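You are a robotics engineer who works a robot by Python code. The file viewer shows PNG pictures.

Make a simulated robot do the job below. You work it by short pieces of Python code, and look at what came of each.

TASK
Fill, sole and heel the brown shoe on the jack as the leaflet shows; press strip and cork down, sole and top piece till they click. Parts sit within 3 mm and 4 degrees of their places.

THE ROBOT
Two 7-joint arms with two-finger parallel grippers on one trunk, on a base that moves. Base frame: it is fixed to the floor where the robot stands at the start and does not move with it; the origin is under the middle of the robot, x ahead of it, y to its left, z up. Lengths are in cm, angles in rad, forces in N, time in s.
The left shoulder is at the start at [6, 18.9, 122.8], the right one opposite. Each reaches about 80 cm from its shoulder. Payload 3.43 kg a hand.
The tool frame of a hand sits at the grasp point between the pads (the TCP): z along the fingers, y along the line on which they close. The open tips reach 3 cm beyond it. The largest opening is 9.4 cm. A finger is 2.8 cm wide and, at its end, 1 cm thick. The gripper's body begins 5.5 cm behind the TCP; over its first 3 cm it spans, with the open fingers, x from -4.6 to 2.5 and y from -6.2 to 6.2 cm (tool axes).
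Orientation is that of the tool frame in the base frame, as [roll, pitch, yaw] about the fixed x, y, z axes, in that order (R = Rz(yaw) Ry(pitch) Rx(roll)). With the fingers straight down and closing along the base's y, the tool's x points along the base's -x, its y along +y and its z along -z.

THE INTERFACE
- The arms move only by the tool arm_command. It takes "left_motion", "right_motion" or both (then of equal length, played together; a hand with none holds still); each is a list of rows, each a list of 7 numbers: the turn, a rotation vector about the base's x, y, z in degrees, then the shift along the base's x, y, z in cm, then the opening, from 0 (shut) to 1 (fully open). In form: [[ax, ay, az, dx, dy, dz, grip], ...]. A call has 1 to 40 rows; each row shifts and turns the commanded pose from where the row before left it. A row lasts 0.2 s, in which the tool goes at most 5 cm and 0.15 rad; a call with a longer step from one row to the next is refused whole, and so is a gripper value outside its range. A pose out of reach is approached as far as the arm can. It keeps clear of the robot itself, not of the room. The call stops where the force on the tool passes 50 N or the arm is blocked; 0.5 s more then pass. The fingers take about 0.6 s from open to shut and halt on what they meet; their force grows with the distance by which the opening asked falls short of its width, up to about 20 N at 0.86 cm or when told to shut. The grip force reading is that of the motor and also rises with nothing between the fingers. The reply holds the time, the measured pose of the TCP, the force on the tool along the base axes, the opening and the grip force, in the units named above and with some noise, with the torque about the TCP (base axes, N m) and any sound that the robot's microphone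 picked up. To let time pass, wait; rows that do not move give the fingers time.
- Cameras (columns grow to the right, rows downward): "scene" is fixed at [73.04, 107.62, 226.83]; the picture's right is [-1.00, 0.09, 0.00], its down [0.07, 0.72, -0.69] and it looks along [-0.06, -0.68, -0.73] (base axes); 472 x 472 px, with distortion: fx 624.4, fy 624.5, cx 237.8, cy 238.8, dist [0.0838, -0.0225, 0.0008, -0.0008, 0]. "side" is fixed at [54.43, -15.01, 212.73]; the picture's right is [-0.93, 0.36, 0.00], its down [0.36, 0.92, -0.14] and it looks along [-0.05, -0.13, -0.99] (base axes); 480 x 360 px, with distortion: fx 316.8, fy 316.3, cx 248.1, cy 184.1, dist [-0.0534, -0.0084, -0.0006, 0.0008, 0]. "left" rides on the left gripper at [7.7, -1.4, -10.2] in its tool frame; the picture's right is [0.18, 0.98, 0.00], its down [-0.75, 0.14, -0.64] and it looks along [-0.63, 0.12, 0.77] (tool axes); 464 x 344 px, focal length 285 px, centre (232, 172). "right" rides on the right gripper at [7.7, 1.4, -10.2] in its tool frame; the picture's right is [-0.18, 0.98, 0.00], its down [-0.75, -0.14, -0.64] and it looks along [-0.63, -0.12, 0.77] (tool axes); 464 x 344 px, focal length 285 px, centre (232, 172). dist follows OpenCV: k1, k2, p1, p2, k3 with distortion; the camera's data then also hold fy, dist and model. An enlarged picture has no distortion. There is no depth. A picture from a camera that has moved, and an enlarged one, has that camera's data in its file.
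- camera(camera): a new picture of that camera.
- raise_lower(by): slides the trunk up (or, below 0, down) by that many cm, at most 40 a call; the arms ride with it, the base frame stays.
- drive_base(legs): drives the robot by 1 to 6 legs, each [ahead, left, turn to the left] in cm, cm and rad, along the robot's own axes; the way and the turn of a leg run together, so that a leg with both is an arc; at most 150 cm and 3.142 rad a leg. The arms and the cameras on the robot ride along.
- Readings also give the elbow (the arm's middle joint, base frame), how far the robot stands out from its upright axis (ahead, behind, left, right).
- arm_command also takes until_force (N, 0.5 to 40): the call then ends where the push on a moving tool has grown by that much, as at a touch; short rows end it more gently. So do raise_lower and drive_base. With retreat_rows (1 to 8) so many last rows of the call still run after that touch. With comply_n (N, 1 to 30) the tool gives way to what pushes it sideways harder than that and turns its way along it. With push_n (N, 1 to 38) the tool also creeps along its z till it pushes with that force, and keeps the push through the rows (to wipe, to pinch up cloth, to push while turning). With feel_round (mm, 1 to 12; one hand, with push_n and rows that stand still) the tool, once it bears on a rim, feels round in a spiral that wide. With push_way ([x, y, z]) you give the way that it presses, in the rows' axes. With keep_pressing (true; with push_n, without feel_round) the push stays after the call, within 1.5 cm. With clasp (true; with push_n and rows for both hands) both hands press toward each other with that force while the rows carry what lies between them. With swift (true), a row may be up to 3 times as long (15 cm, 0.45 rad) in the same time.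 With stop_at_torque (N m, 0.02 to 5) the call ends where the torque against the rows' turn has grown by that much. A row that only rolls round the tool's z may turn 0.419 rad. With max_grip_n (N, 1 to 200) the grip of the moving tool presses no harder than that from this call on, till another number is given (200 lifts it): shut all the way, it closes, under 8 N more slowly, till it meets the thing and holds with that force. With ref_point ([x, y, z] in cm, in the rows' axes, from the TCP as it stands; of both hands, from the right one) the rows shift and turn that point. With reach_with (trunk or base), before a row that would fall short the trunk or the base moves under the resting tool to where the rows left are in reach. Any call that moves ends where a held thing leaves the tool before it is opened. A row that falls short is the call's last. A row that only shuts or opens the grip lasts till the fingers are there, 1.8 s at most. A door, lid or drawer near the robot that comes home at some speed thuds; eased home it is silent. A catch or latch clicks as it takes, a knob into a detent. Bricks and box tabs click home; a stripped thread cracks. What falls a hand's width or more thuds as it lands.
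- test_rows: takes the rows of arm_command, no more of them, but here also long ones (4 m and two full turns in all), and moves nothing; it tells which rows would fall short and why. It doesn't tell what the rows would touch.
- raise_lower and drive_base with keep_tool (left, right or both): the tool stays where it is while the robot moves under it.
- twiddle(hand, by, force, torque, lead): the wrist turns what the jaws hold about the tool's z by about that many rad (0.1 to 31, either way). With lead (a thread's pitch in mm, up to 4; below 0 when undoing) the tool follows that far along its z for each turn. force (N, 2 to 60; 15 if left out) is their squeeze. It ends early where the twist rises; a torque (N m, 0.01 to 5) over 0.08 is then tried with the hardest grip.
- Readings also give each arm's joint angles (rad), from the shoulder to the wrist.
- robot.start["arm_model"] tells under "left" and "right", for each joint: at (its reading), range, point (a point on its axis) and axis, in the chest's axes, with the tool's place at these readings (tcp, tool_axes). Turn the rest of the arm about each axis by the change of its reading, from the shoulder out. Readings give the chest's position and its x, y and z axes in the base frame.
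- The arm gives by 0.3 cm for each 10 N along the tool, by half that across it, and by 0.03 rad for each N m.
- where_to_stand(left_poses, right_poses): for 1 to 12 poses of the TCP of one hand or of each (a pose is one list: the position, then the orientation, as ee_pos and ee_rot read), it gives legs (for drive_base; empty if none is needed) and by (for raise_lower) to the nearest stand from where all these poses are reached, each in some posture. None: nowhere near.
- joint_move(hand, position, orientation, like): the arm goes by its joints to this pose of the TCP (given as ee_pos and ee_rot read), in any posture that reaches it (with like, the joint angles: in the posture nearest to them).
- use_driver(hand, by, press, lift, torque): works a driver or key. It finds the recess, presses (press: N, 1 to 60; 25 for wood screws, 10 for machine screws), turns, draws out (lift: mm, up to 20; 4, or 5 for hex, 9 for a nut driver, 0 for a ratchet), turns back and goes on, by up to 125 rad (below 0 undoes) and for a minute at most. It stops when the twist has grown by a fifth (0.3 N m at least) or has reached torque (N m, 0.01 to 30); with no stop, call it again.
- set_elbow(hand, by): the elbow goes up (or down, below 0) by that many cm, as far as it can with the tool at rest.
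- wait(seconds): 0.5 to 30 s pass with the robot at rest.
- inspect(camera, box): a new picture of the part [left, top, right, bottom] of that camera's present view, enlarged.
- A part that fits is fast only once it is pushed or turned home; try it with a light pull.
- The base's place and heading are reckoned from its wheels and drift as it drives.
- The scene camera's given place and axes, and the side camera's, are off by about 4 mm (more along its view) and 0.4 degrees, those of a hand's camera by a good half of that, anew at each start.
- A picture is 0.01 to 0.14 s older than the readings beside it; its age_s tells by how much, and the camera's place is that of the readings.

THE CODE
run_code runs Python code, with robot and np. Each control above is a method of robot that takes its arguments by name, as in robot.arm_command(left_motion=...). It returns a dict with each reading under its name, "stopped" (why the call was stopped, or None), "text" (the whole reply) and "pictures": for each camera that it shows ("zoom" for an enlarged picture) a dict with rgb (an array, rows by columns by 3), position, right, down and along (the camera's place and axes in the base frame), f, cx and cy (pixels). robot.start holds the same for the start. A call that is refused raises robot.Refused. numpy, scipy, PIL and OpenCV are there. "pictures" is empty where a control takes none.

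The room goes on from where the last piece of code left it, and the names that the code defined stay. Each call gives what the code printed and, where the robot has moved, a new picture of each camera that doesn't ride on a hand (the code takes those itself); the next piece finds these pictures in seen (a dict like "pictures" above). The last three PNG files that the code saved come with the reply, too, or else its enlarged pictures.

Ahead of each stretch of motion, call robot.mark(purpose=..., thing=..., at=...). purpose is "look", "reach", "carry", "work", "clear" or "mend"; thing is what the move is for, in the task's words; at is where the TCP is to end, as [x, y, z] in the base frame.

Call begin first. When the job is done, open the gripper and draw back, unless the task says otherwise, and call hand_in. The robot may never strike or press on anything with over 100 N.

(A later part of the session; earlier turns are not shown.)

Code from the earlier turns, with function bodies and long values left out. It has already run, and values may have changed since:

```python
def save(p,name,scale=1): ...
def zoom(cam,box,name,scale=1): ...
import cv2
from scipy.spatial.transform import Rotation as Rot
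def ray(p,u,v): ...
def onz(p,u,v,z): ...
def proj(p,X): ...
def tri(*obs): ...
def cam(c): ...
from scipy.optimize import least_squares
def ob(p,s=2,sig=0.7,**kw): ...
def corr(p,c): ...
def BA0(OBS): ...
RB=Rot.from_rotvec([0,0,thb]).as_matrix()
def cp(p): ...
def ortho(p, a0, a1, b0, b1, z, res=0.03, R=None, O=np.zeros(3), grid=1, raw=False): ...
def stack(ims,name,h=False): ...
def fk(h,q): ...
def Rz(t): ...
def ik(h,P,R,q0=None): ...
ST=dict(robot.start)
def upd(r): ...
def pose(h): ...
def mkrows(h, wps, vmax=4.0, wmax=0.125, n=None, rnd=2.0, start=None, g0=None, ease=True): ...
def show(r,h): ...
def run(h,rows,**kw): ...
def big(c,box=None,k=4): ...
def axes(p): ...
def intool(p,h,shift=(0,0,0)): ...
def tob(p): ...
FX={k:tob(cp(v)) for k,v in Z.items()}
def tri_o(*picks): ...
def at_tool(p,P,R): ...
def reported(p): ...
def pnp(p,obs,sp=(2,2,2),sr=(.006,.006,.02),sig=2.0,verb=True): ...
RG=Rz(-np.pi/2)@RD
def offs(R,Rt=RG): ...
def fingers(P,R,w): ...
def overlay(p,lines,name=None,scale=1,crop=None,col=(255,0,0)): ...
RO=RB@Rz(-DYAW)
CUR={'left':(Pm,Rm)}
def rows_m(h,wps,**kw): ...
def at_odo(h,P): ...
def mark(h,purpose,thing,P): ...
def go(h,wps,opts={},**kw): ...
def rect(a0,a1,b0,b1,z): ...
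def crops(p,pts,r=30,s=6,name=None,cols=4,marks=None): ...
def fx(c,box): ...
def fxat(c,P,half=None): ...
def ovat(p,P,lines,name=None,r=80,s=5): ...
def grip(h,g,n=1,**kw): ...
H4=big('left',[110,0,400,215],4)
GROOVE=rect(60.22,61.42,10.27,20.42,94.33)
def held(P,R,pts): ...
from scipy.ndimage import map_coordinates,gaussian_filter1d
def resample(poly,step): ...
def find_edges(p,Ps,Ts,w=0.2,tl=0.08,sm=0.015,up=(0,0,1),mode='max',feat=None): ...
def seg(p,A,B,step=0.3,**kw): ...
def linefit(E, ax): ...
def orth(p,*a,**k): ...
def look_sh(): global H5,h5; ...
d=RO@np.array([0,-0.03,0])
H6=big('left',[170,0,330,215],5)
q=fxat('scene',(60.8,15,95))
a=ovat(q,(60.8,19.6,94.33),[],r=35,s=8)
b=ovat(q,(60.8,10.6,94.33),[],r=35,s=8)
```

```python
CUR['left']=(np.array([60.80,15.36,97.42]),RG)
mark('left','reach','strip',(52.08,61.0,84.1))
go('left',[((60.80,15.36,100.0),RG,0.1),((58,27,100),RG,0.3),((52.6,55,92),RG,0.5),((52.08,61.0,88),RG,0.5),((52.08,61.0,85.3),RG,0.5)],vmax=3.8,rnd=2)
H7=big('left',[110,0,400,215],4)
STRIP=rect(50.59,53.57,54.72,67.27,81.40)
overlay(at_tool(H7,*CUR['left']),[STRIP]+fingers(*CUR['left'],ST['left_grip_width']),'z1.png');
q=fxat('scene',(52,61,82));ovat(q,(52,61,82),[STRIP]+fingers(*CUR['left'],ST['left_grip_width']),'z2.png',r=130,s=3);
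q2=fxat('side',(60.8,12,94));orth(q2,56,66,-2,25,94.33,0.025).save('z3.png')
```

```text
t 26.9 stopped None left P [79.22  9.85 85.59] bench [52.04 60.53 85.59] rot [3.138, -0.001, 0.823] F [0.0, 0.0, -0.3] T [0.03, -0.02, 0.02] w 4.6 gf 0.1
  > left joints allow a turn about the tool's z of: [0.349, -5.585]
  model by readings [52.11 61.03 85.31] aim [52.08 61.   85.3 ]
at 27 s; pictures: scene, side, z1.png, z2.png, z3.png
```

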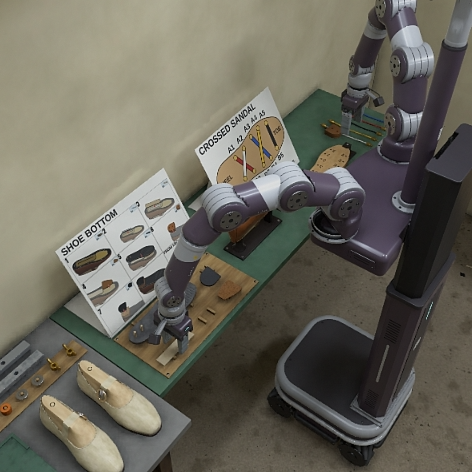

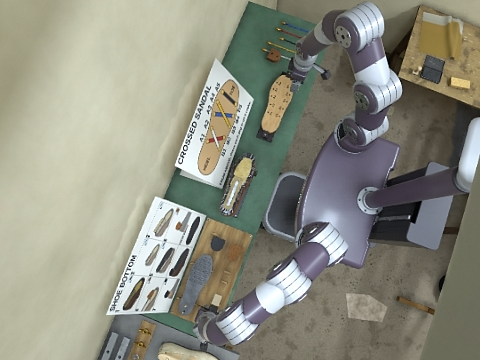

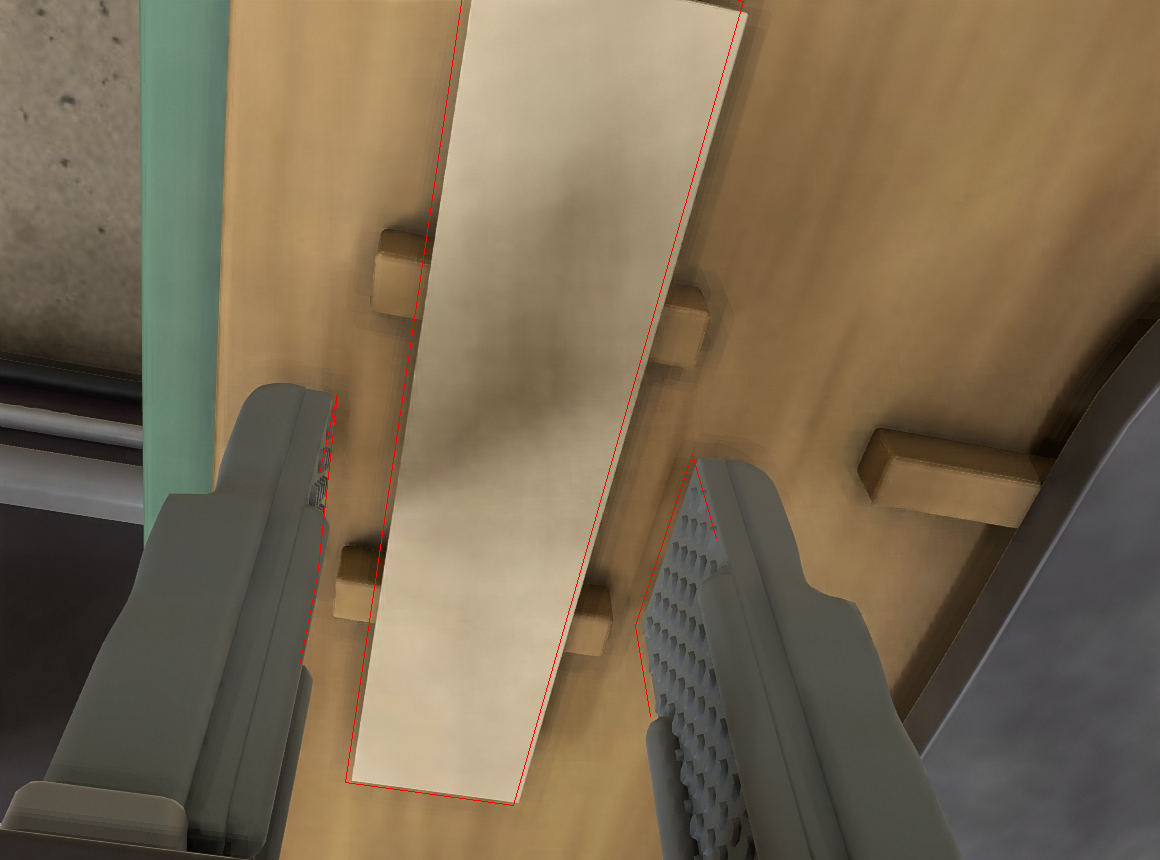

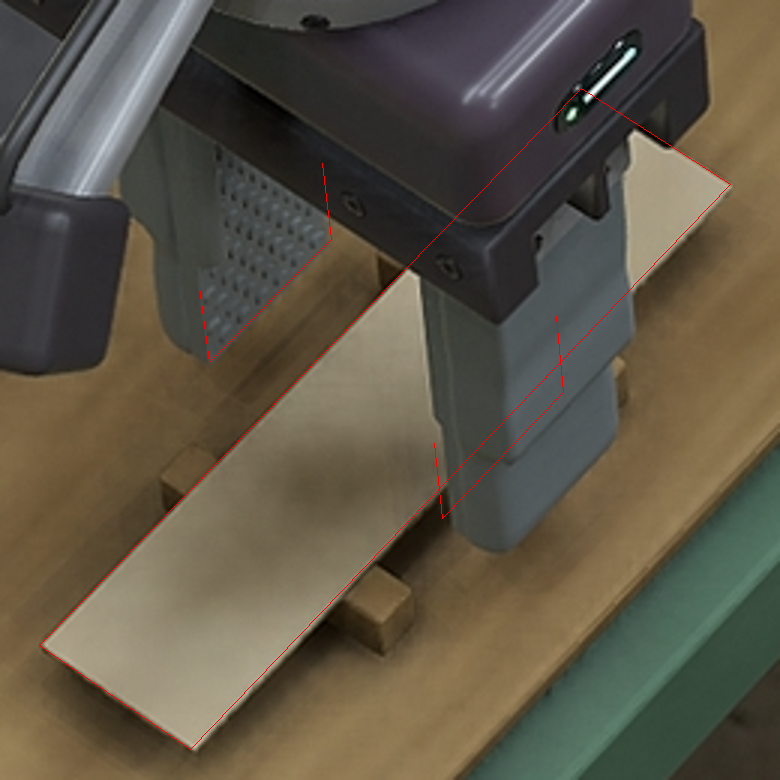

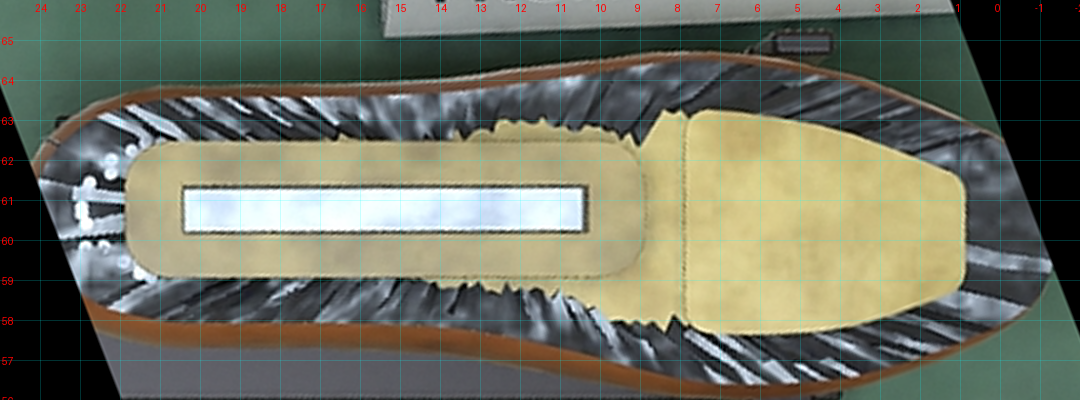

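```python
def efit(p,P0,R0_,curves,sp=(.3,.3,.15),sr=(.003,.003,.01),sig=0.02,iters=2,extra=[],verb=True):
    # curves: (polyline, step, kwargs). returns tool pose in the model frame
    P,R=np.array(P0,float),R0_
    for it in range(iters):
        q=at_tool(p,P,R);D=[]
        for ci,(poly,step,kw) in enumerate(curves):
            Ps,Ts=resample(poly,step);kw=dict(kw)
            if it>0: kw['w']=min(kw.get('w',.2),0.08)
            uv=proj(q,Ps);ok=(uv[:,0]>8)&(uv[:,1]>8)&(uv[:,0]<q['rgb'].shape[1]-8)&(uv[:,1]<q['rgb'].shape[0]-8)
            Ps,Ts=Ps[ok],Ts[ok]
            if len(Ps)==0: continue
            E,S=find_edges(q,Ps,Ts,**kw);uv=proj(q,E)
            for a,t,u in zip(Ps,Ts,uv): D.append((ci,a,np.cross(t,[0,0,1]),u))
        ci=np.array([d[0] for d in D]);A=np.array([d[1] for d in D]);N=np.array([d[2] for d in D]);U=np.array([d[3] for d in D])
        cnt=np.array([np.sum(ci==c) for c in ci]);W=1/np.sqrt(np.maximum(cnt/3,1))
        def mk(x): return np.array(P0)+x[:3],Rot.from_rotvec(x[3:]).as_matrix()@R0_
        def res(x):
            q=at_tool(p,*mk(x));d=q['along']+np.outer((U[:,0]-q['cx'])/q['f'],q['right'])+np.outer((U[:,1]-q['cy'])/q['f'],q['down'])
            Xp=q['position']+d*((A[:,2]-q['position'][2])/d[:,2])[:,None];return ((Xp-A)*N).sum(1)
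        def f(x):
            r=res(x)/sig;r=np.sign(r)*np.sqrt(4*np.log1p(r*r/4))
            ex=[(proj(at_tool(p,*mk(x)),np.array(Xe))[0]-ue)/2 for Xe,ue in extra]
            return np.r_[r*W,x[:3]/sp,x[3:]/sr,np.ravel(ex)]
        x0=np.r_[P-P0,Rot.from_matrix(R@R0_.T).as_rotvec()]
        if it==0: x0=least_squares(lambda x:np.r_[res(x)/.05*W,x[:3]/sp,x[3:]/sr],x0,loss='soft_l1',x_scale=[1,1,1,.05,.05,.05]).x
        s=least_squares(f,x0,x_scale=[1,1,1,.05,.05,.05]);P,R=mk(s.x)
    if verb:
        r=res(s.x);print('curves (median, mad, n):',[(round(float(np.median(r[ci==c])),3),round(float(np.median(np.abs(r[ci==c]-np.median(r[ci==c])))),3),int((ci==c).sum())) for c in np.unique(ci)])
        Pr,Rr=reported(p);print('tool',P,'shift',P-P0,'turn deg',np.degrees(s.x[3:]),'| minus reported',P-Pr,np.degrees(Rot.from_matrix(R@Rr.T).as_rotvec()),'sd',np.sqrt(np.diag(np.linalg.inv(s.jac.T@s.jac)))*[1,1,1,57,57,57])
    return P,R
z=81.40
for k in('s_p2','c_p2'):
    p=FX[k];print(k,[linefit(seg(p,(a,55,z),(a,67,z),w=0.1,sm=.025,tl=.15),0) for a in(50.59,53.57)],[linefit(seg(p,(50.8,b,z),(53.3,b,z),.15,w=0.1,sm=.025,tl=.1),1) for b in(54.72,67.27)])
blue=lambda im:im[...,2]
P7,R7=efit(H7,*CUR['left'],[([(50.59,55,z),(50.59,67,z)],.3,dict(feat=blue)),([(53.57,55,z),(53.57,67,z)],.3,dict(feat=blue)),([(50.8,54.72,z),(53.4,54.72,z)],.2,dict(feat=blue)),([(52.9,67.27,z),(53.5,67.27,z)],.1,dict(feat=blue,tl=.04))])
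crops(H7,[(351,781),(518,803),(740,18)],25,6,'z1.png');
print(reported(H7)[0],offs(reported(H7)[1]))
```

```text
s_p2 ['at 61.00: 50.583 slope -0.03 deg rms 0.004 n 37', 'at 61.00: 53.579 slope -0.06 deg rms 0.004 n 40'] ['at 52.07: 54.752 slope 0.09 deg rms 0.004 n 17', 'at 52.07: 67.280 slope 0.24 deg rms 0.003 n 17']
c_p2 ['at 61.00: 50.567 slope -0.02 deg rms 0.006 n 37', 'at 61.00: 53.576 slope 0.00 deg rms 0.002 n 39'] ['at 52.07: 54.738 slope 0.15 deg rms 0.002 n 17', 'at 52.07: 67.260 slope 0.12 deg rms 0.004 n 17']
curves (median, mad, n): [(-0.0, 0.0, 39), (-0.0, 0.0, 40), (-0.0, 0.0, 13)]
tool [51.99 60.97 85.35] shift [-0.09 -0.03  0.05] turn deg [-0.    0.    0.06] | minus reported [-0.21  0.71 -0.37] [-0.03  0.28  0.6 ] sd [0.02 0.07 0.07 0.17 0.17 0.13]
[52.2  60.25 85.72] [ 0.03 -0.28 -0.54]
at 27 s; pictures: z1.png
```

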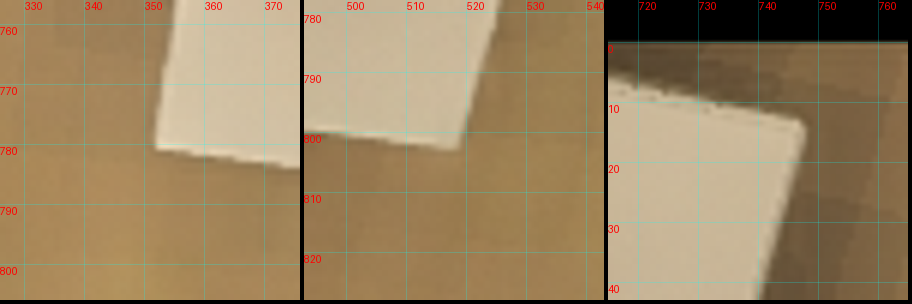

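```python
z=81.40
P7,R7=efit(H7,*CUR['left'],[([(50.575,55,z),(50.575,67,z)],.3,dict(feat=blue)),([(53.577,55,z),(53.577,67,z)],.3,dict(feat=blue)),([(50.8,54.745,z),(53.4,54.745,z)],.2,dict(feat=blue))],extra=[((53.577,67.27,z),(748.3,13.8))])
CUR['left']=(P7,Rz(np.radians(offs(R7)[2]))@RG)
go('left',[((52.075,61.01,84.08),RG,0.42)],n=3)
grip('left',0.0,max_grip_n=6)
H8=big('left',[110,0,400,215],4)
overlay(at_tool(H8,*CUR['left']),[STRIP]+fingers(*CUR['left'],ST['left_grip_width']),'z1.png');
q=fxat('scene',(52,61,82));ovat(q,(52,61,82),[STRIP]+fingers(*CUR['left'],ST['left_grip_width']),'z2.png',r=130,s=3);
```

```text
curves (median, mad, n): [(-0.0, 0.001, 39), (-0.0, 0.0, 40), (-0.001, 0.0, 13)]
tool [51.97 61.11 85.46] shift [-0.11  0.11  0.16] turn deg [-0.02  0.    0.05] | minus reported [-0.23  0.86 -0.26] [-0.05  0.29  0.59] sd [0.02 0.02 0.03 0.16 0.17 0.12]
t 27.9 stopped None left P [79.18  9.59 84.15] bench [52.19 60.31 84.15] rot [-3.142, 0.001, 0.824] F [0.9, 0.7, -0.2] T [-0.02, 0.02, 0.0] w 4.0 gf 0.1
  > left joints allow a turn about the tool's z of: [0.349, -5.585]
  model by readings [52.12 60.89 84.02] aim [52.08 61.01 84.08]
t 29.2 stopped None left P [79.18  9.59 84.12] bench [52.19 60.31 84.12] rot [3.14, 0.0, 0.824] F [0.2, 0.6, -0.6] T [-0.02, 0.01, 0.0] w 2.97 gf 5.9
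  > left joints allow a turn about the tool's z of: [0.349, -5.585]
at 29 s; pictures: scene, side, z1.png, z2.png
```

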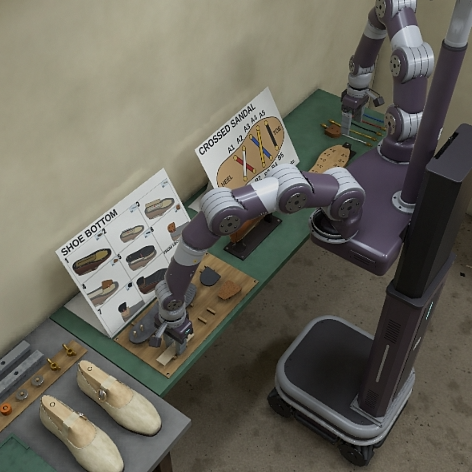

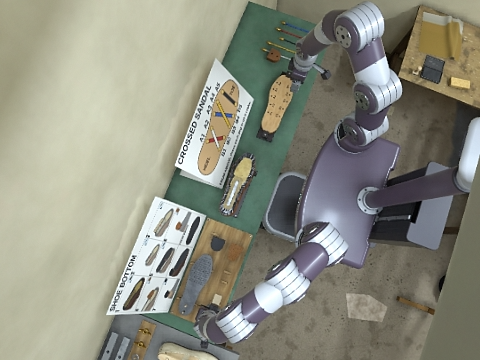

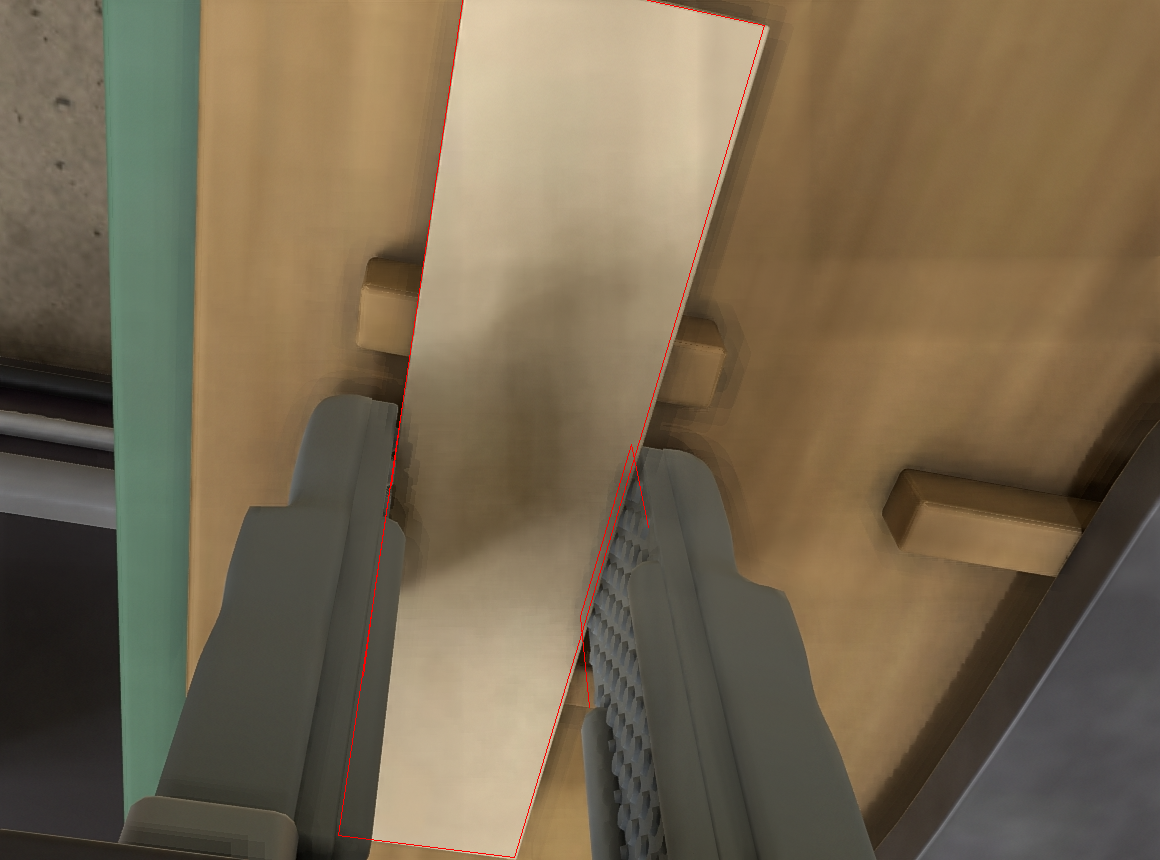

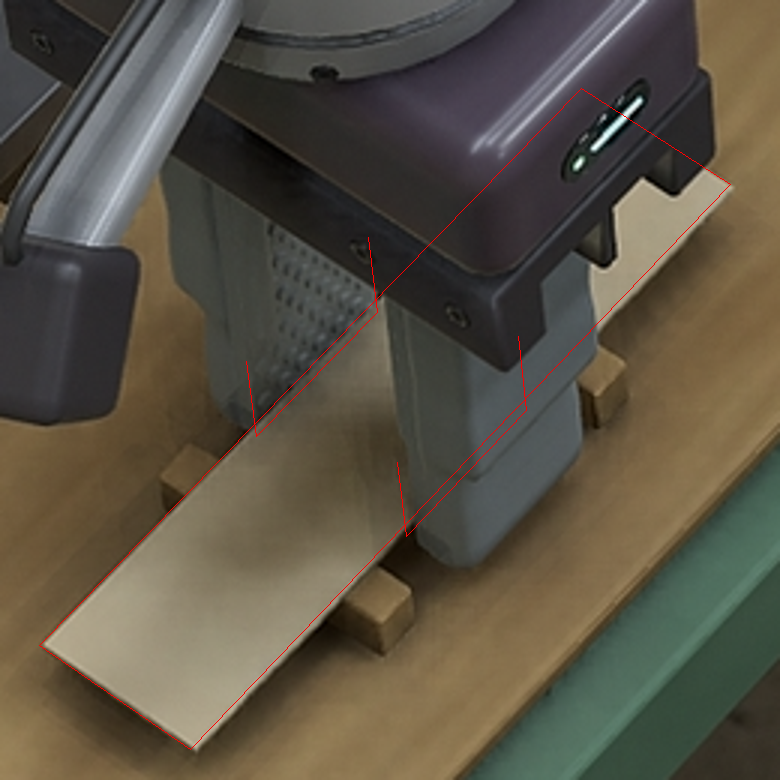

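```python
mark('left','carry','strip onto the shank',(60.80,15.36,97.4))
go('left',[((52.075,61.01,88.0),RG,0),((54.5,44,97.5),RG,0),((59.5,25,101),RG,0),((60.76,15.42,100.3),RG,0),((60.76,15.42,98.8),RG,0)],vmax=3.5,rnd=2)
H9=big('left',[110,0,400,215],4)
STH=[(6.26,1.53,2.68),(6.26,-1.47,2.68),(-6.26,-1.47,2.68),(-6.26,1.53,2.68),(6.26,1.53,2.68)]
overlay(at_tool(H9,*CUR['left']),[GROOVE,rect(59.11,62.51,8.85,21.87,94.33),held(*CUR['left'],STH)],'z1.png');
q=fxat('scene',(60.8,15,95));ovat(q,(60.8,16,95),[held(*CUR['left'],STH)]+fingers(*CUR['left'],3.0),'z2.png',r=140,s=3);
```

```text
t 33.9 stopped None left P [ 54.55 -29.69  98.87] bench [60.35 14.67 98.87] rot [-3.142, 0.0, 0.824] F [-0.1, -0.2, 0.6] T [0.01, 0.04, -0.04] w 2.97 gf 5.3
  > left joints allow a turn about the tool's z of: [1.571, -4.363]
  model by readings [60.68 15.45 98.83] aim [60.76 15.42 98.8 ]
at 34 s; pictures: scene, side, z1.png, z2.png
```

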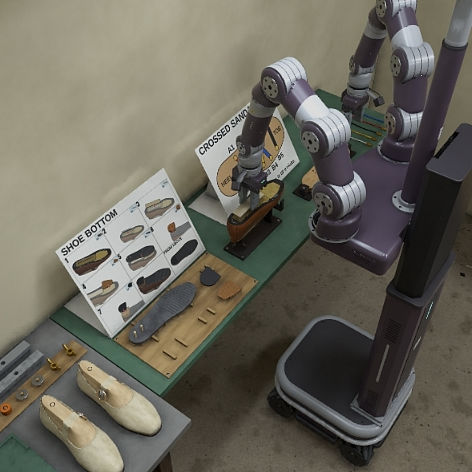

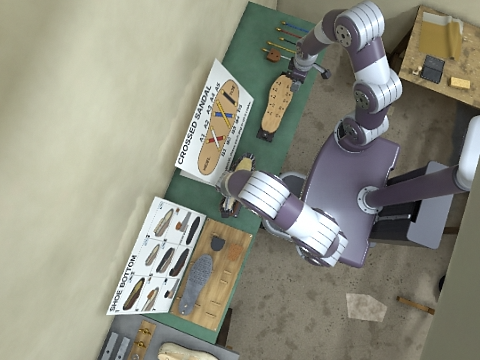

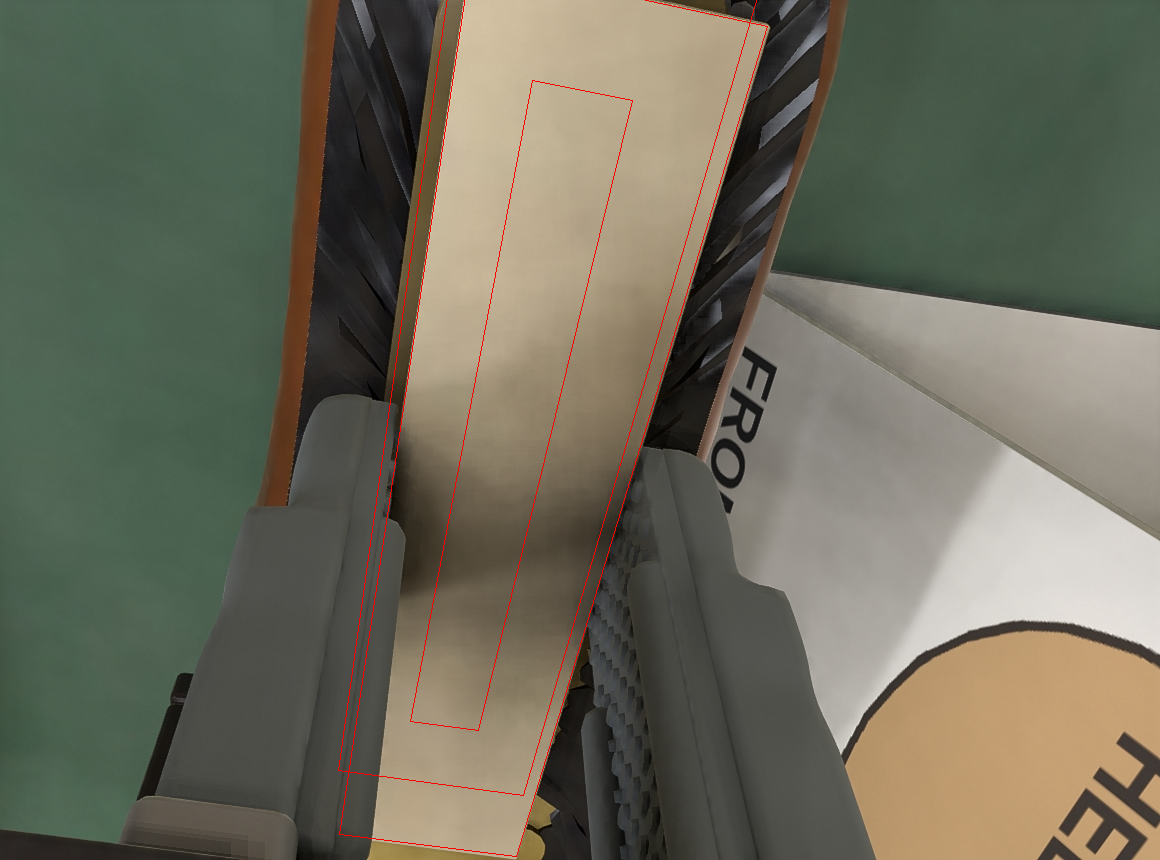

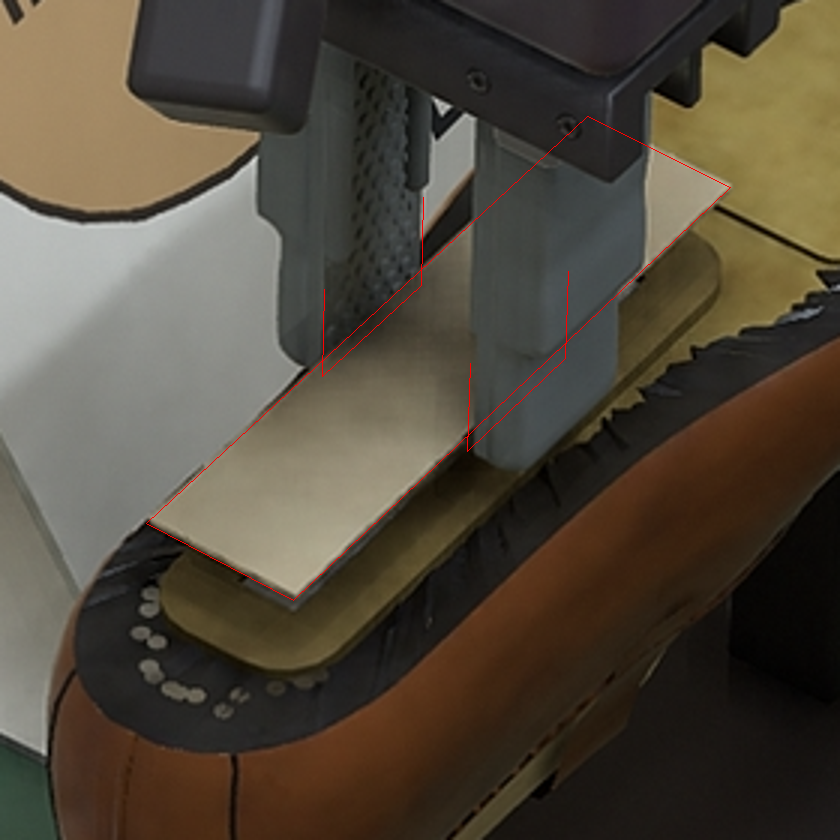

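```python
h4=at_tool(H4,np.array([60.90,15.22,98.92]),Rz(np.radians(-0.15))@RG)
def shift_between(pa,pb,a0,a1,b0,b1,z,m=0.4,res=0.01):
    A=orth(pa,a0,a1,b0,b1,z,res,raw=True)[0];B=orth(pb,a0-m,a1+m,b0-m,b1+m,z,res,raw=True)[0]
    r=cv2.matchTemplate(B,A,cv2.TM_CCOEFF_NORMED);_,v,_,(x,y)=cv2.minMaxLoc(r)
    return round(m-y*res,3),round(m-x*res,3),round(v,2)   # where it appears in pb minus pa (a,b)
h9=at_tool(H9,*CUR['left'])
print(shift_between(h4,h9,57.6,59.0,17,20.3,94.1),shift_between(h4,h9,63.1,63.9,17.5,20.8,94.1),shift_between(h4,h9,62.6,63.1,8.3,9.3,94.1))
z=94.33
print('p-',linefit(seg(h9,(59.05,16.5,z),(59.05,20.4,z),w=0.12),0))
zs=98.8-2.68
print('s-',linefit(seg(h9,(59.29,17,zs),(59.29,21.2,zs),w=0.1,feat=blue),0));print('s+',linefit(seg(h9,(62.29,17,zs),(62.29,21.2,zs),w=0.1,feat=blue),0))
stack([orth(h4,57,65,12,22.5,94.1,0.016),orth(h9,57,65,12,22.5,94.1,0.016)],'z1.png',True)
```

```text
(-0.12, 0.09, 0.98) (-0.05, 0.1, 0.9) (0.22, 0.4, 0.2)
p- at 18.45: 59.010 slope 0.00 deg rms 0.000 n 13
s- at 19.10: 59.275 slope 0.02 deg rms 0.001 n 14
s+ at 19.10: 62.308 slope 0.09 deg rms 0.002 n 14
at 34 s; pictures: z1.png
```

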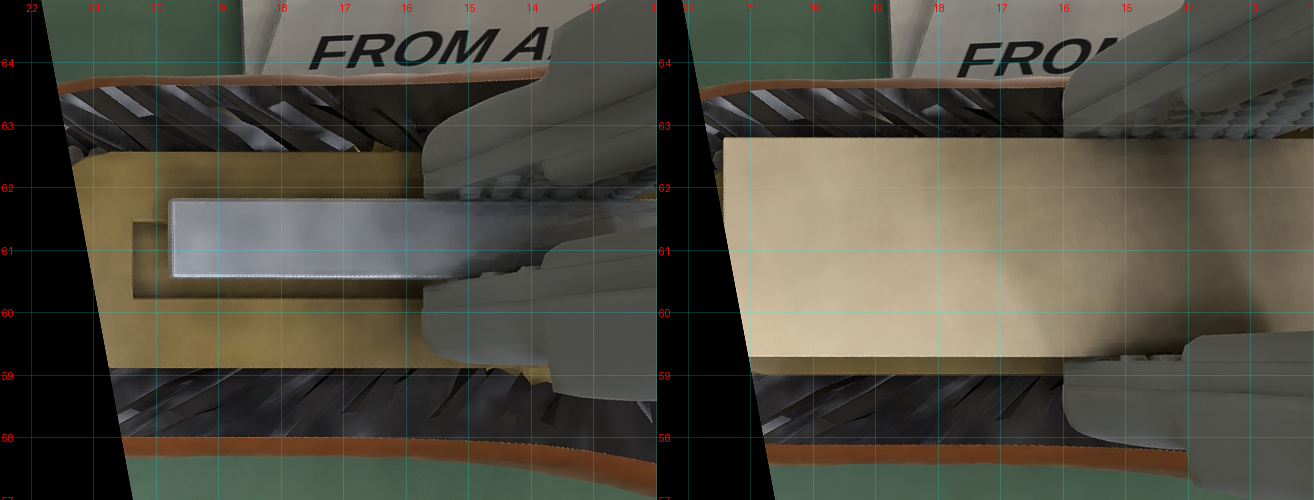

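```python
CUR['left']=(np.array([60.87,15.27,98.63]),RG)
go('left',[((60.77,15.36,97.50),RG,0)],opts=dict(until_force=5),n=3)
CUR['left']=(np.array([60.77,15.36,97.50]),RG)
H10=big('left',[110,0,400,215],4);h10=at_tool(H10,*CUR['left'])
print(shift_between(h4,h10,57.6,59.0,17.5,20.3,94.1),shift_between(h4,h10,63.1,63.9,17.5,20.8,94.1))
print('p-',linefit(seg(h10,(59.1,17,94.33),(59.1,20.4,94.33),w=0.1),0))
orth(h10,57,65,8,22.5,94.8,0.016).save('z1.png')
q=fxat('scene',(60.8,15,95));ovat(q,(60.8,16,95),[rect(59.30,62.30,9.10,21.62,94.82)],'z2.png',r=140,s=3);
```

```text
t 35.0 stopped None left P [ 54.58 -29.55  97.71] bench [60.28 14.8  97.71] rot [-3.142, 0.0, 0.824] F [-0.6, -0.4, 0.1] T [-0.01, 0.03, 0.01] w 2.97 gf 5.8
  > left joints allow a turn about the tool's z of: [1.571, -4.363]
  model by readings [60.8  15.39 97.47] aim [60.77 15.36 97.5 ]
(-0.05, -0.03, 0.98) (-0.06, -0.04, 0.86)
p- at 18.65: 59.065 slope -0.03 deg rms 0.001 n 11
at 35 s; pictures: scene, side, z1.png, z2.png
```

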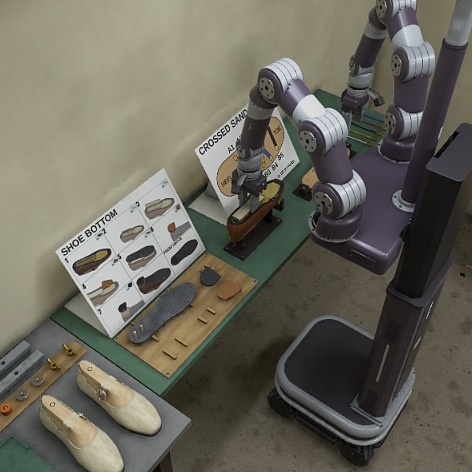

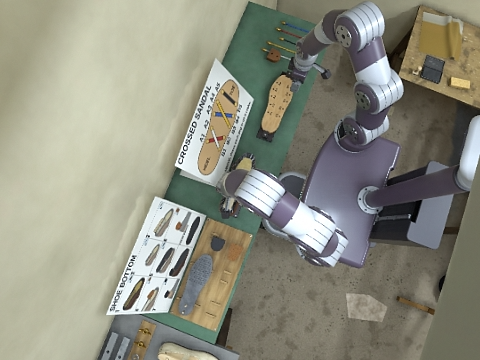

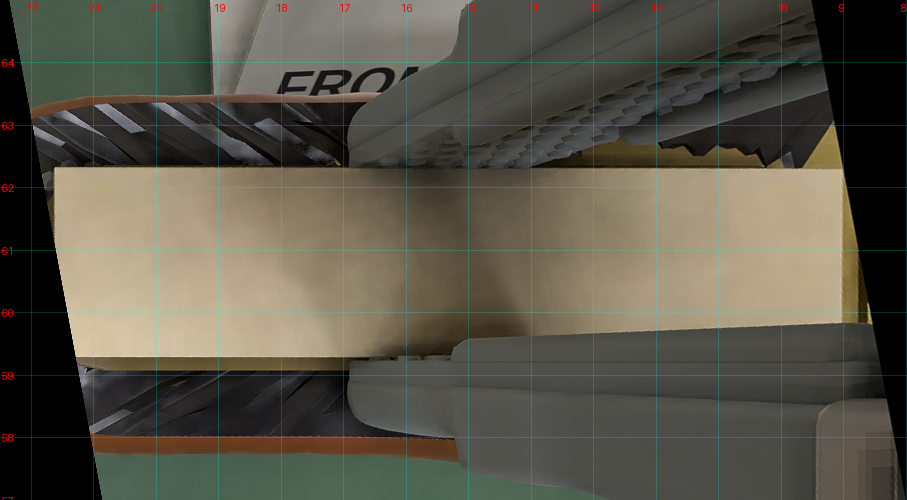

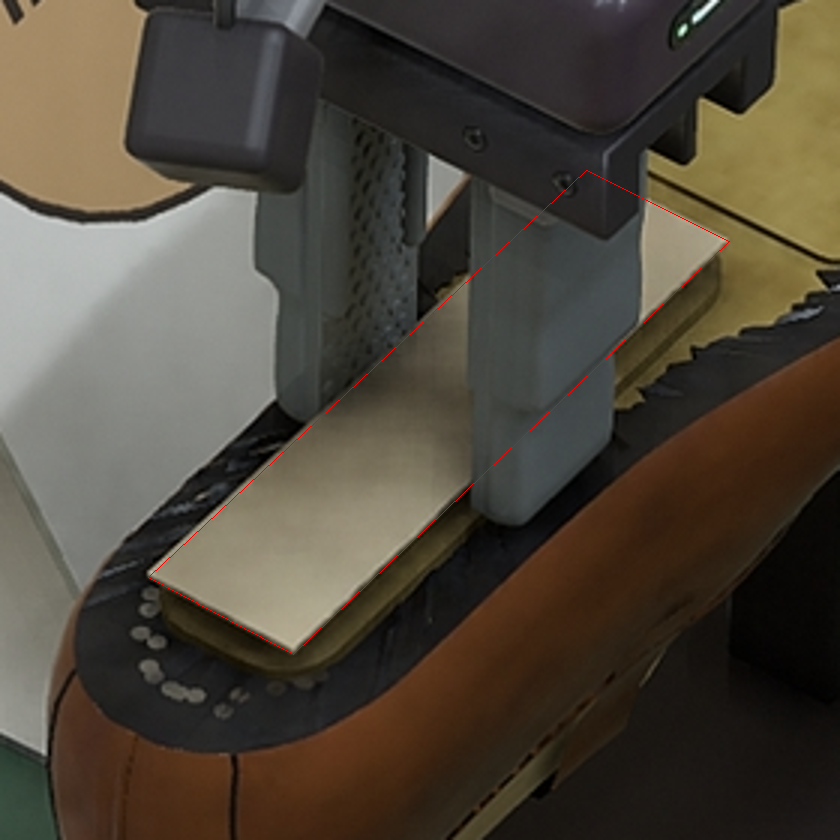

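```python
d=RO@np.array([-0.04,-0.02,-0.09])
run('left',[[0,0,0,*map(float,d),0],[0,0,0,0,0,0,0],[0,0,0,0,0,0,0.37],[0,0,0,0,0,0,0.39],[0,0,0,0,0,0.4,0.39],[0,0,0,0,0,0.5,0.39]])
CUR['left']=(np.array([60.78,15.37,98.31]),RG)
def look_strip():
    global H11,h11
    H11=big('left',[110,0,400,215],4);h11=at_tool(H11,*CUR['left'])
    print(shift_between(h4,h11,57.6,59.0,17.5,20.3,94.1),shift_between(h4,h11,63.1,63.9,17.5,20.8,94.1))
    orth(h11,57,65,7,22.5,94.48,0.016).save('z1.png')
    q=fxat('scene',(60.8,15,95));ovat(q,(60.8,16,95),[rect(59.30,62.30,9.10,21.62,94.48)],'z2.png',r=140,s=3)
look_strip()
```

```text
t 36.9 stopped None left P [ 54.5  -29.56  98.62] bench [60.22 14.74 98.62] rot [-3.138, -0.006, 0.824] F [0.0, -0.3, 0.1] T [-0.01, -0.02, -0.01] w 3.68 gf 0.1
  > left joints allow a turn about the tool's z of: [1.571, -4.363]
(0.07, 0.05, 0.98) (0.03, 0.05, 0.91)
at 37 s; pictures: scene, side, z1.png, z2.png
```

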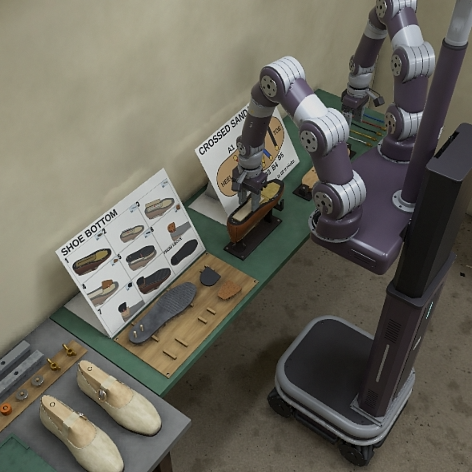

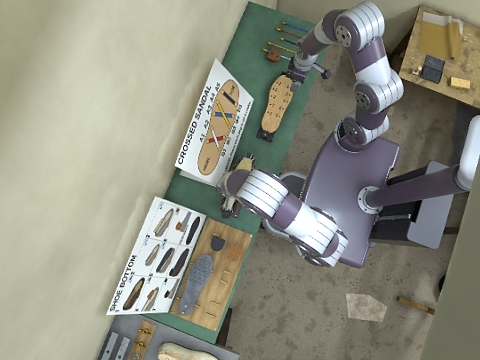

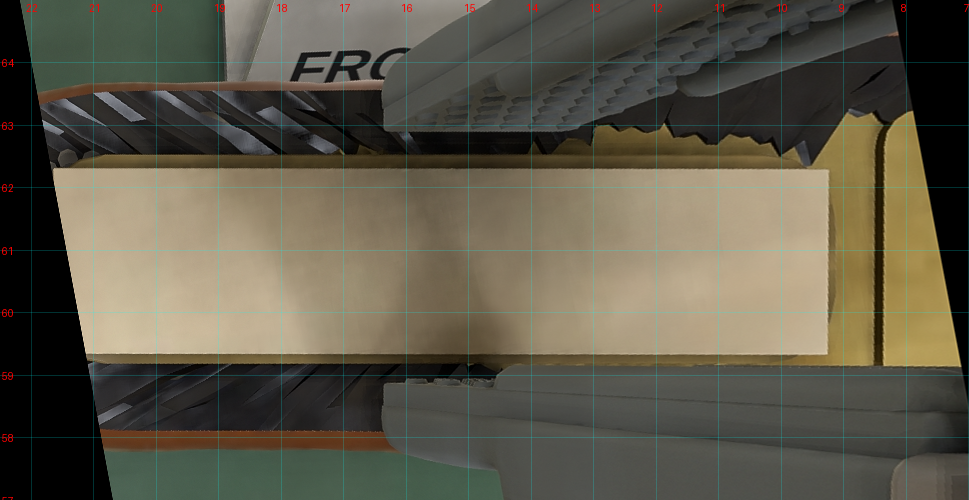

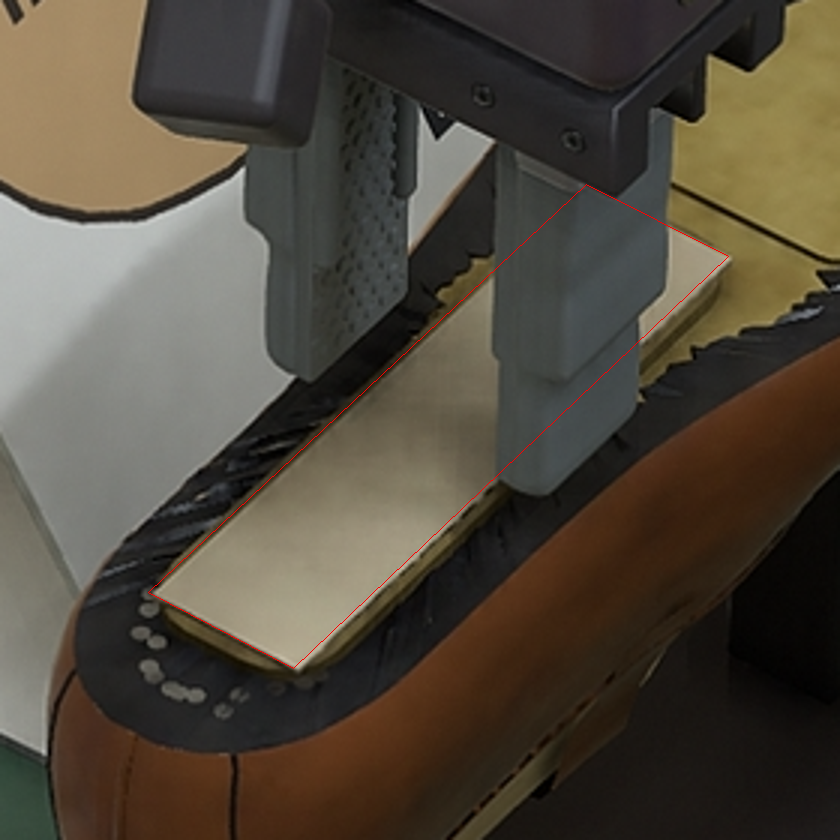

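```python
mark('left','work','press the strip down',(60.8,15.36,97.5))
run('left',[[0,0,0,0,0,-0.15,0.2],[0,0,0,0,0,-0.2,0.0],[0,0,0,0,0,-0.2,0.0]],max_grip_n=20)
r=run('left',[[0,0,0,0,0,0,0]]*6,push_n=25)
print(r['text'])
q=fxat('scene',(60.8,15,95));ovat(q,(60.8,16,95),[rect(59.30,62.30,9.10,21.62,94.48)],'z2.png',r=140,s=3);
```

```text
t 38.0 stopped None left P [ 54.52 -29.56  98.01] bench [60.24 14.75 98.01] rot [3.141, 0.0, 0.822] F [0.0, 1.0, -0.2] T [-0.03, 0.03, 0.03] w 0.0 gf 15.9
  > left joints allow a turn about the tool's z of: [1.571, -4.363]
t 39.4 stopped None left P [ 54.49 -29.6   97.86] bench [60.24 14.7  97.86] rot [3.139, 0.001, 0.823] F [-0.5, 4.5, 27.4] T [0.09, 0.01, 0.02] w 0.0 gf 16.5
  > left joints allow a turn about the tool's z of: [1.571, -4.363]
time_s: 39.4
left_ee_pos: [54.49, -29.6, 97.86]
left_ee_rot: [3.139, 0.001, 0.823]
left_force: [-0.5, 4.5, 27.4]
left_mean force: [0.01, 2.18, 19.64]
left_ft_torque: [0.09, 0.01, 0.02]
left_grip_width: 0.0
left_grasp_force: 16.5
left_joint angles: [-0.213, 0.497, 0.431, 1.965, 0.0, 0.244, -1.36]
left_elbow: [48.76, -21.27, 143.91]
right_ee_pos: [15.95, -59.71, 102.63]
right_ee_rot: [-3.14, -0.001, 2.399]
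right_force: [0.0, 0.9, -0.8]
right_mean force: [-0.17, -0.15, 0.03]
right_ft_torque: [-0.02, -0.03, -0.01]
right_grip_width: 7.5
right_grasp_force: 0.1
right_joint angles: [0.623, 0.257, 0.487, 2.066, -0.009, 0.332, -0.618]
right_elbow: [13.99, -47.74, 147.97]
left joints allow a turn about the tool's z of: [1.571, -4.363]
trunk travel left (down, up): [-80.0, 19.0]
robot x, y, heading: [18.53, -12.52, -0.746]
stands out: [42.4, 25.4, 26.6, 41.5]
chest position: [18.66, -12.9, 122.88]
chest axes: [[0.7345, -0.6787, 0.0008], [0.6787, 0.7345, 0.001], [-0.0013, -0.0001, 1.0]]
at 39 s; pictures: scene, side, z2.png
```

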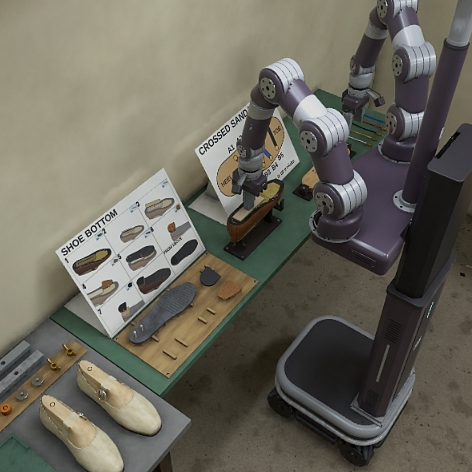

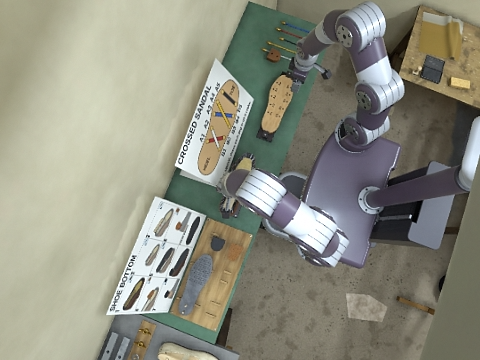

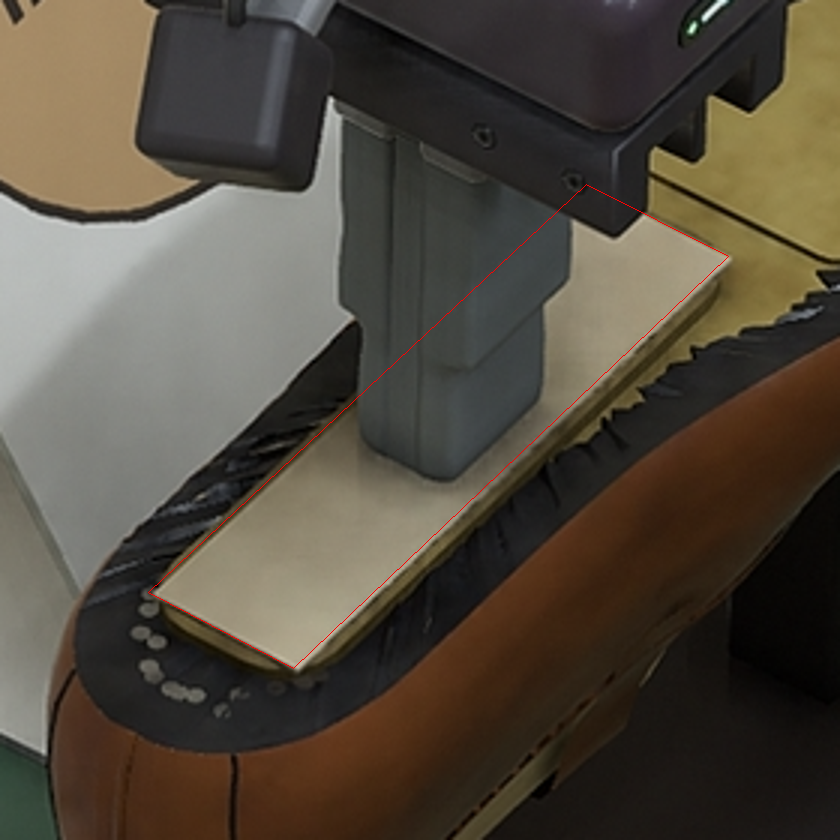

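```python
RO=RB@Rz(-np.radians(0.75))
def mfr(h='left'):
    P=RB.T@pose(h)[0];return P+[0.5-0.0141*(P[1]-15),0.63+0.006*(P[0]-58),-0.21]
def hop(h,to,up=0.9,down=0.55,g=0.0):
    # from a press: lift, shift, come down to just above the surface
    P=mfr(h);CUR[h]=(P,CUR[h][1])
    d=RO@np.array([to[0]-P[0],to[1]-P[1],0]);n=int(np.ceil(np.linalg.norm(d)/2.5))
    return run(h,[[0,0,0,0,0,up*.6,g],[0,0,0,0,0,up*.4,g]]+[[0,0,0,*map(float,d/n),g]]*n+[[0,0,0,0,0,-down,g]])
r=upd(robot.wait(seconds=0.5));show(r,'left')
```

```text
t 39.9 stopped None left P [ 54.48 -29.6   97.86] bench [60.24 14.69 97.86] rot [3.139, 0.001, 0.823] F [0.4, 3.7, 26.5] T [0.11, 0.02, 0.01] w 0.0 gf 15.9
at 40 s; pictures: scene, side
```

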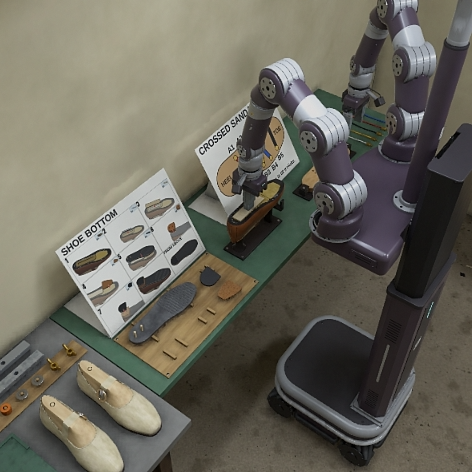

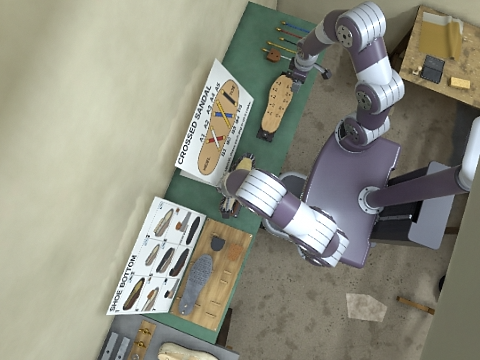

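```python
robot.mark(purpose='work',thing='press the strip down at its toe end',at=list(map(float,pose('left')[0]+RO@np.array([0,-4.2,0]))))
d=RO@np.array([0.02,-4.2,0])
run('left',[[0,0,0,0,0,0.7,0],[0,0,0,0,0,0.7,0],[0,0,0,*map(float,d/2),0],[0,0,0,*map(float,d/2),0]])
print(mfr())
```

```text
t 41.3 stopped None left P [ 51.67 -32.61  98.35] bench [60.18 10.58 98.35] rot [-3.141, -0.002, 0.822] F [-0.6, 0.0, 0.0] T [-0.02, 0.0, 0.01] w 0.0 gf 16.1
  > left joints allow a turn about the tool's z of: [1.745, -4.189]
[60.74 11.22 98.14]
at 41 s; pictures: scene, side
```

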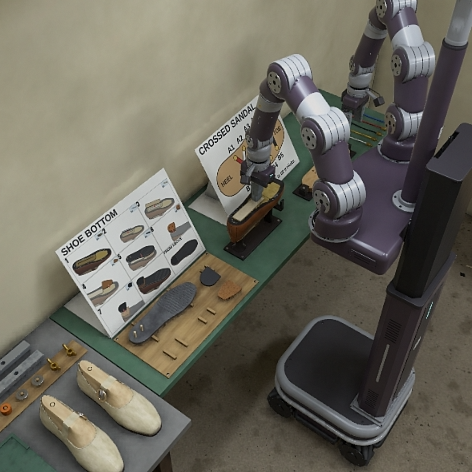

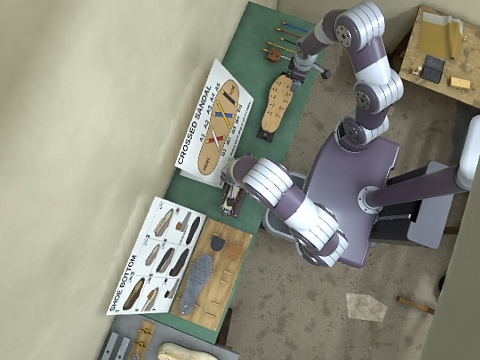

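```python
d=RO@np.array([0,8.4,0]);Zr=lambda z:[0,0,0,0,0,z,0]
run('left',[Zr(-.5),Zr(-.5),Zr(-.4),Zr(0),Zr(0),Zr(0)])
robot.mark(purpose='work',thing='press the strip down at its heel end',at=list(map(float,pose('left')[0]+d)))
run('left',[Zr(.8),Zr(.8),[0,0,0,*map(float,d*.3),0],[0,0,0,*map(float,d*.4),0],[0,0,0,*map(float,d*.3),0],Zr(-.6),Zr(-.6),Zr(-.4),Zr(0),Zr(0),Zr(0)])
print(mfr())
# outlines of cork and of its pad on the shoe
def outline(p,guess,z,step=0.15,iters=2,**kw):
    poly=np.array([(a,b,z) for a,b in guess]+[(*guess[0],z)],float)
    for it in range(iters):
        Ps,Ts=resample(poly,step);k=dict(kw)
        if it: k['w']=0.08
        E,S=find_edges(p,Ps,Ts,**k);E=gaussian_filter1d(E,0.7,axis=0,mode='wrap');poly=np.vstack([E,E[:1]])
    return poly
gc=[(54.7,33.42),(52,33.42),(49.8,33.42),(49.58,33.7),(49.62,35),(49.85,36.3),(50.4,38.3),(51.2,40.0),(51.5,40.2),(53.6,40.2),(53.9,40.0),(54.5,38.3),(54.9,36.5),(54.97,35),(54.9,33.7)]
CORK=outline(FX['s_p1'],gc,81.6,sm=.03,feat=lambda im:im[...,0]-im[...,1]*1.1)
gp=[(63.05,7.82),(58.2,7.82),(57.85,7.55),(57.7,6),(57.85,4.3),(58.3,2.5),(58.9,1.0),(59.2,0.8),(61.3,0.8),(61.7,1.1),(62.5,3),(63.1,5.3),(63.3,7),(63.28,7.55)]
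PAD=outline(FX['s_shoe'],gp,94.15,sm=.025,w=.15)
a=overlay(FX['s_p1'],[CORK],None,4,(240,105,365,245));b=overlay(FX['c_p1'],[CORK],None,3,(180,135,360,290));stack([a,b],'z1.png',True)
a=overlay(FX['s_shoe'],[PAD],None,4,(195,25,315,160));b=overlay(FX['c_shoe'],[PAD],None,3,(230,45,400,175));stack([a,b],'z2.png',True)
```

```text
t 42.5 stopped None left P [ 51.7  -32.69  97.79] bench [60.25 10.54 97.79] rot [3.135, -0.001, 0.824] F [2.0, 2.1, 23.6] T [0.11, -0.09, -0.02] w 0.0 gf 15.6
  > left joints allow a turn about the tool's z of: [1.745, -4.189]
t 44.8 stopped None left P [ 57.39 -26.49  97.76] bench [60.3  18.95 97.76] rot [3.137, 0.001, 0.822] F [-0.1, 2.1, 24.2] T [0.03, 0.06, -0.02] w 0.0 gf 15.6
  > left joints allow a turn about the tool's z of: [1.396, -4.363]
[60.74 19.6  97.55]
at 45 s; pictures: scene, side, z1.png, z2.png
```

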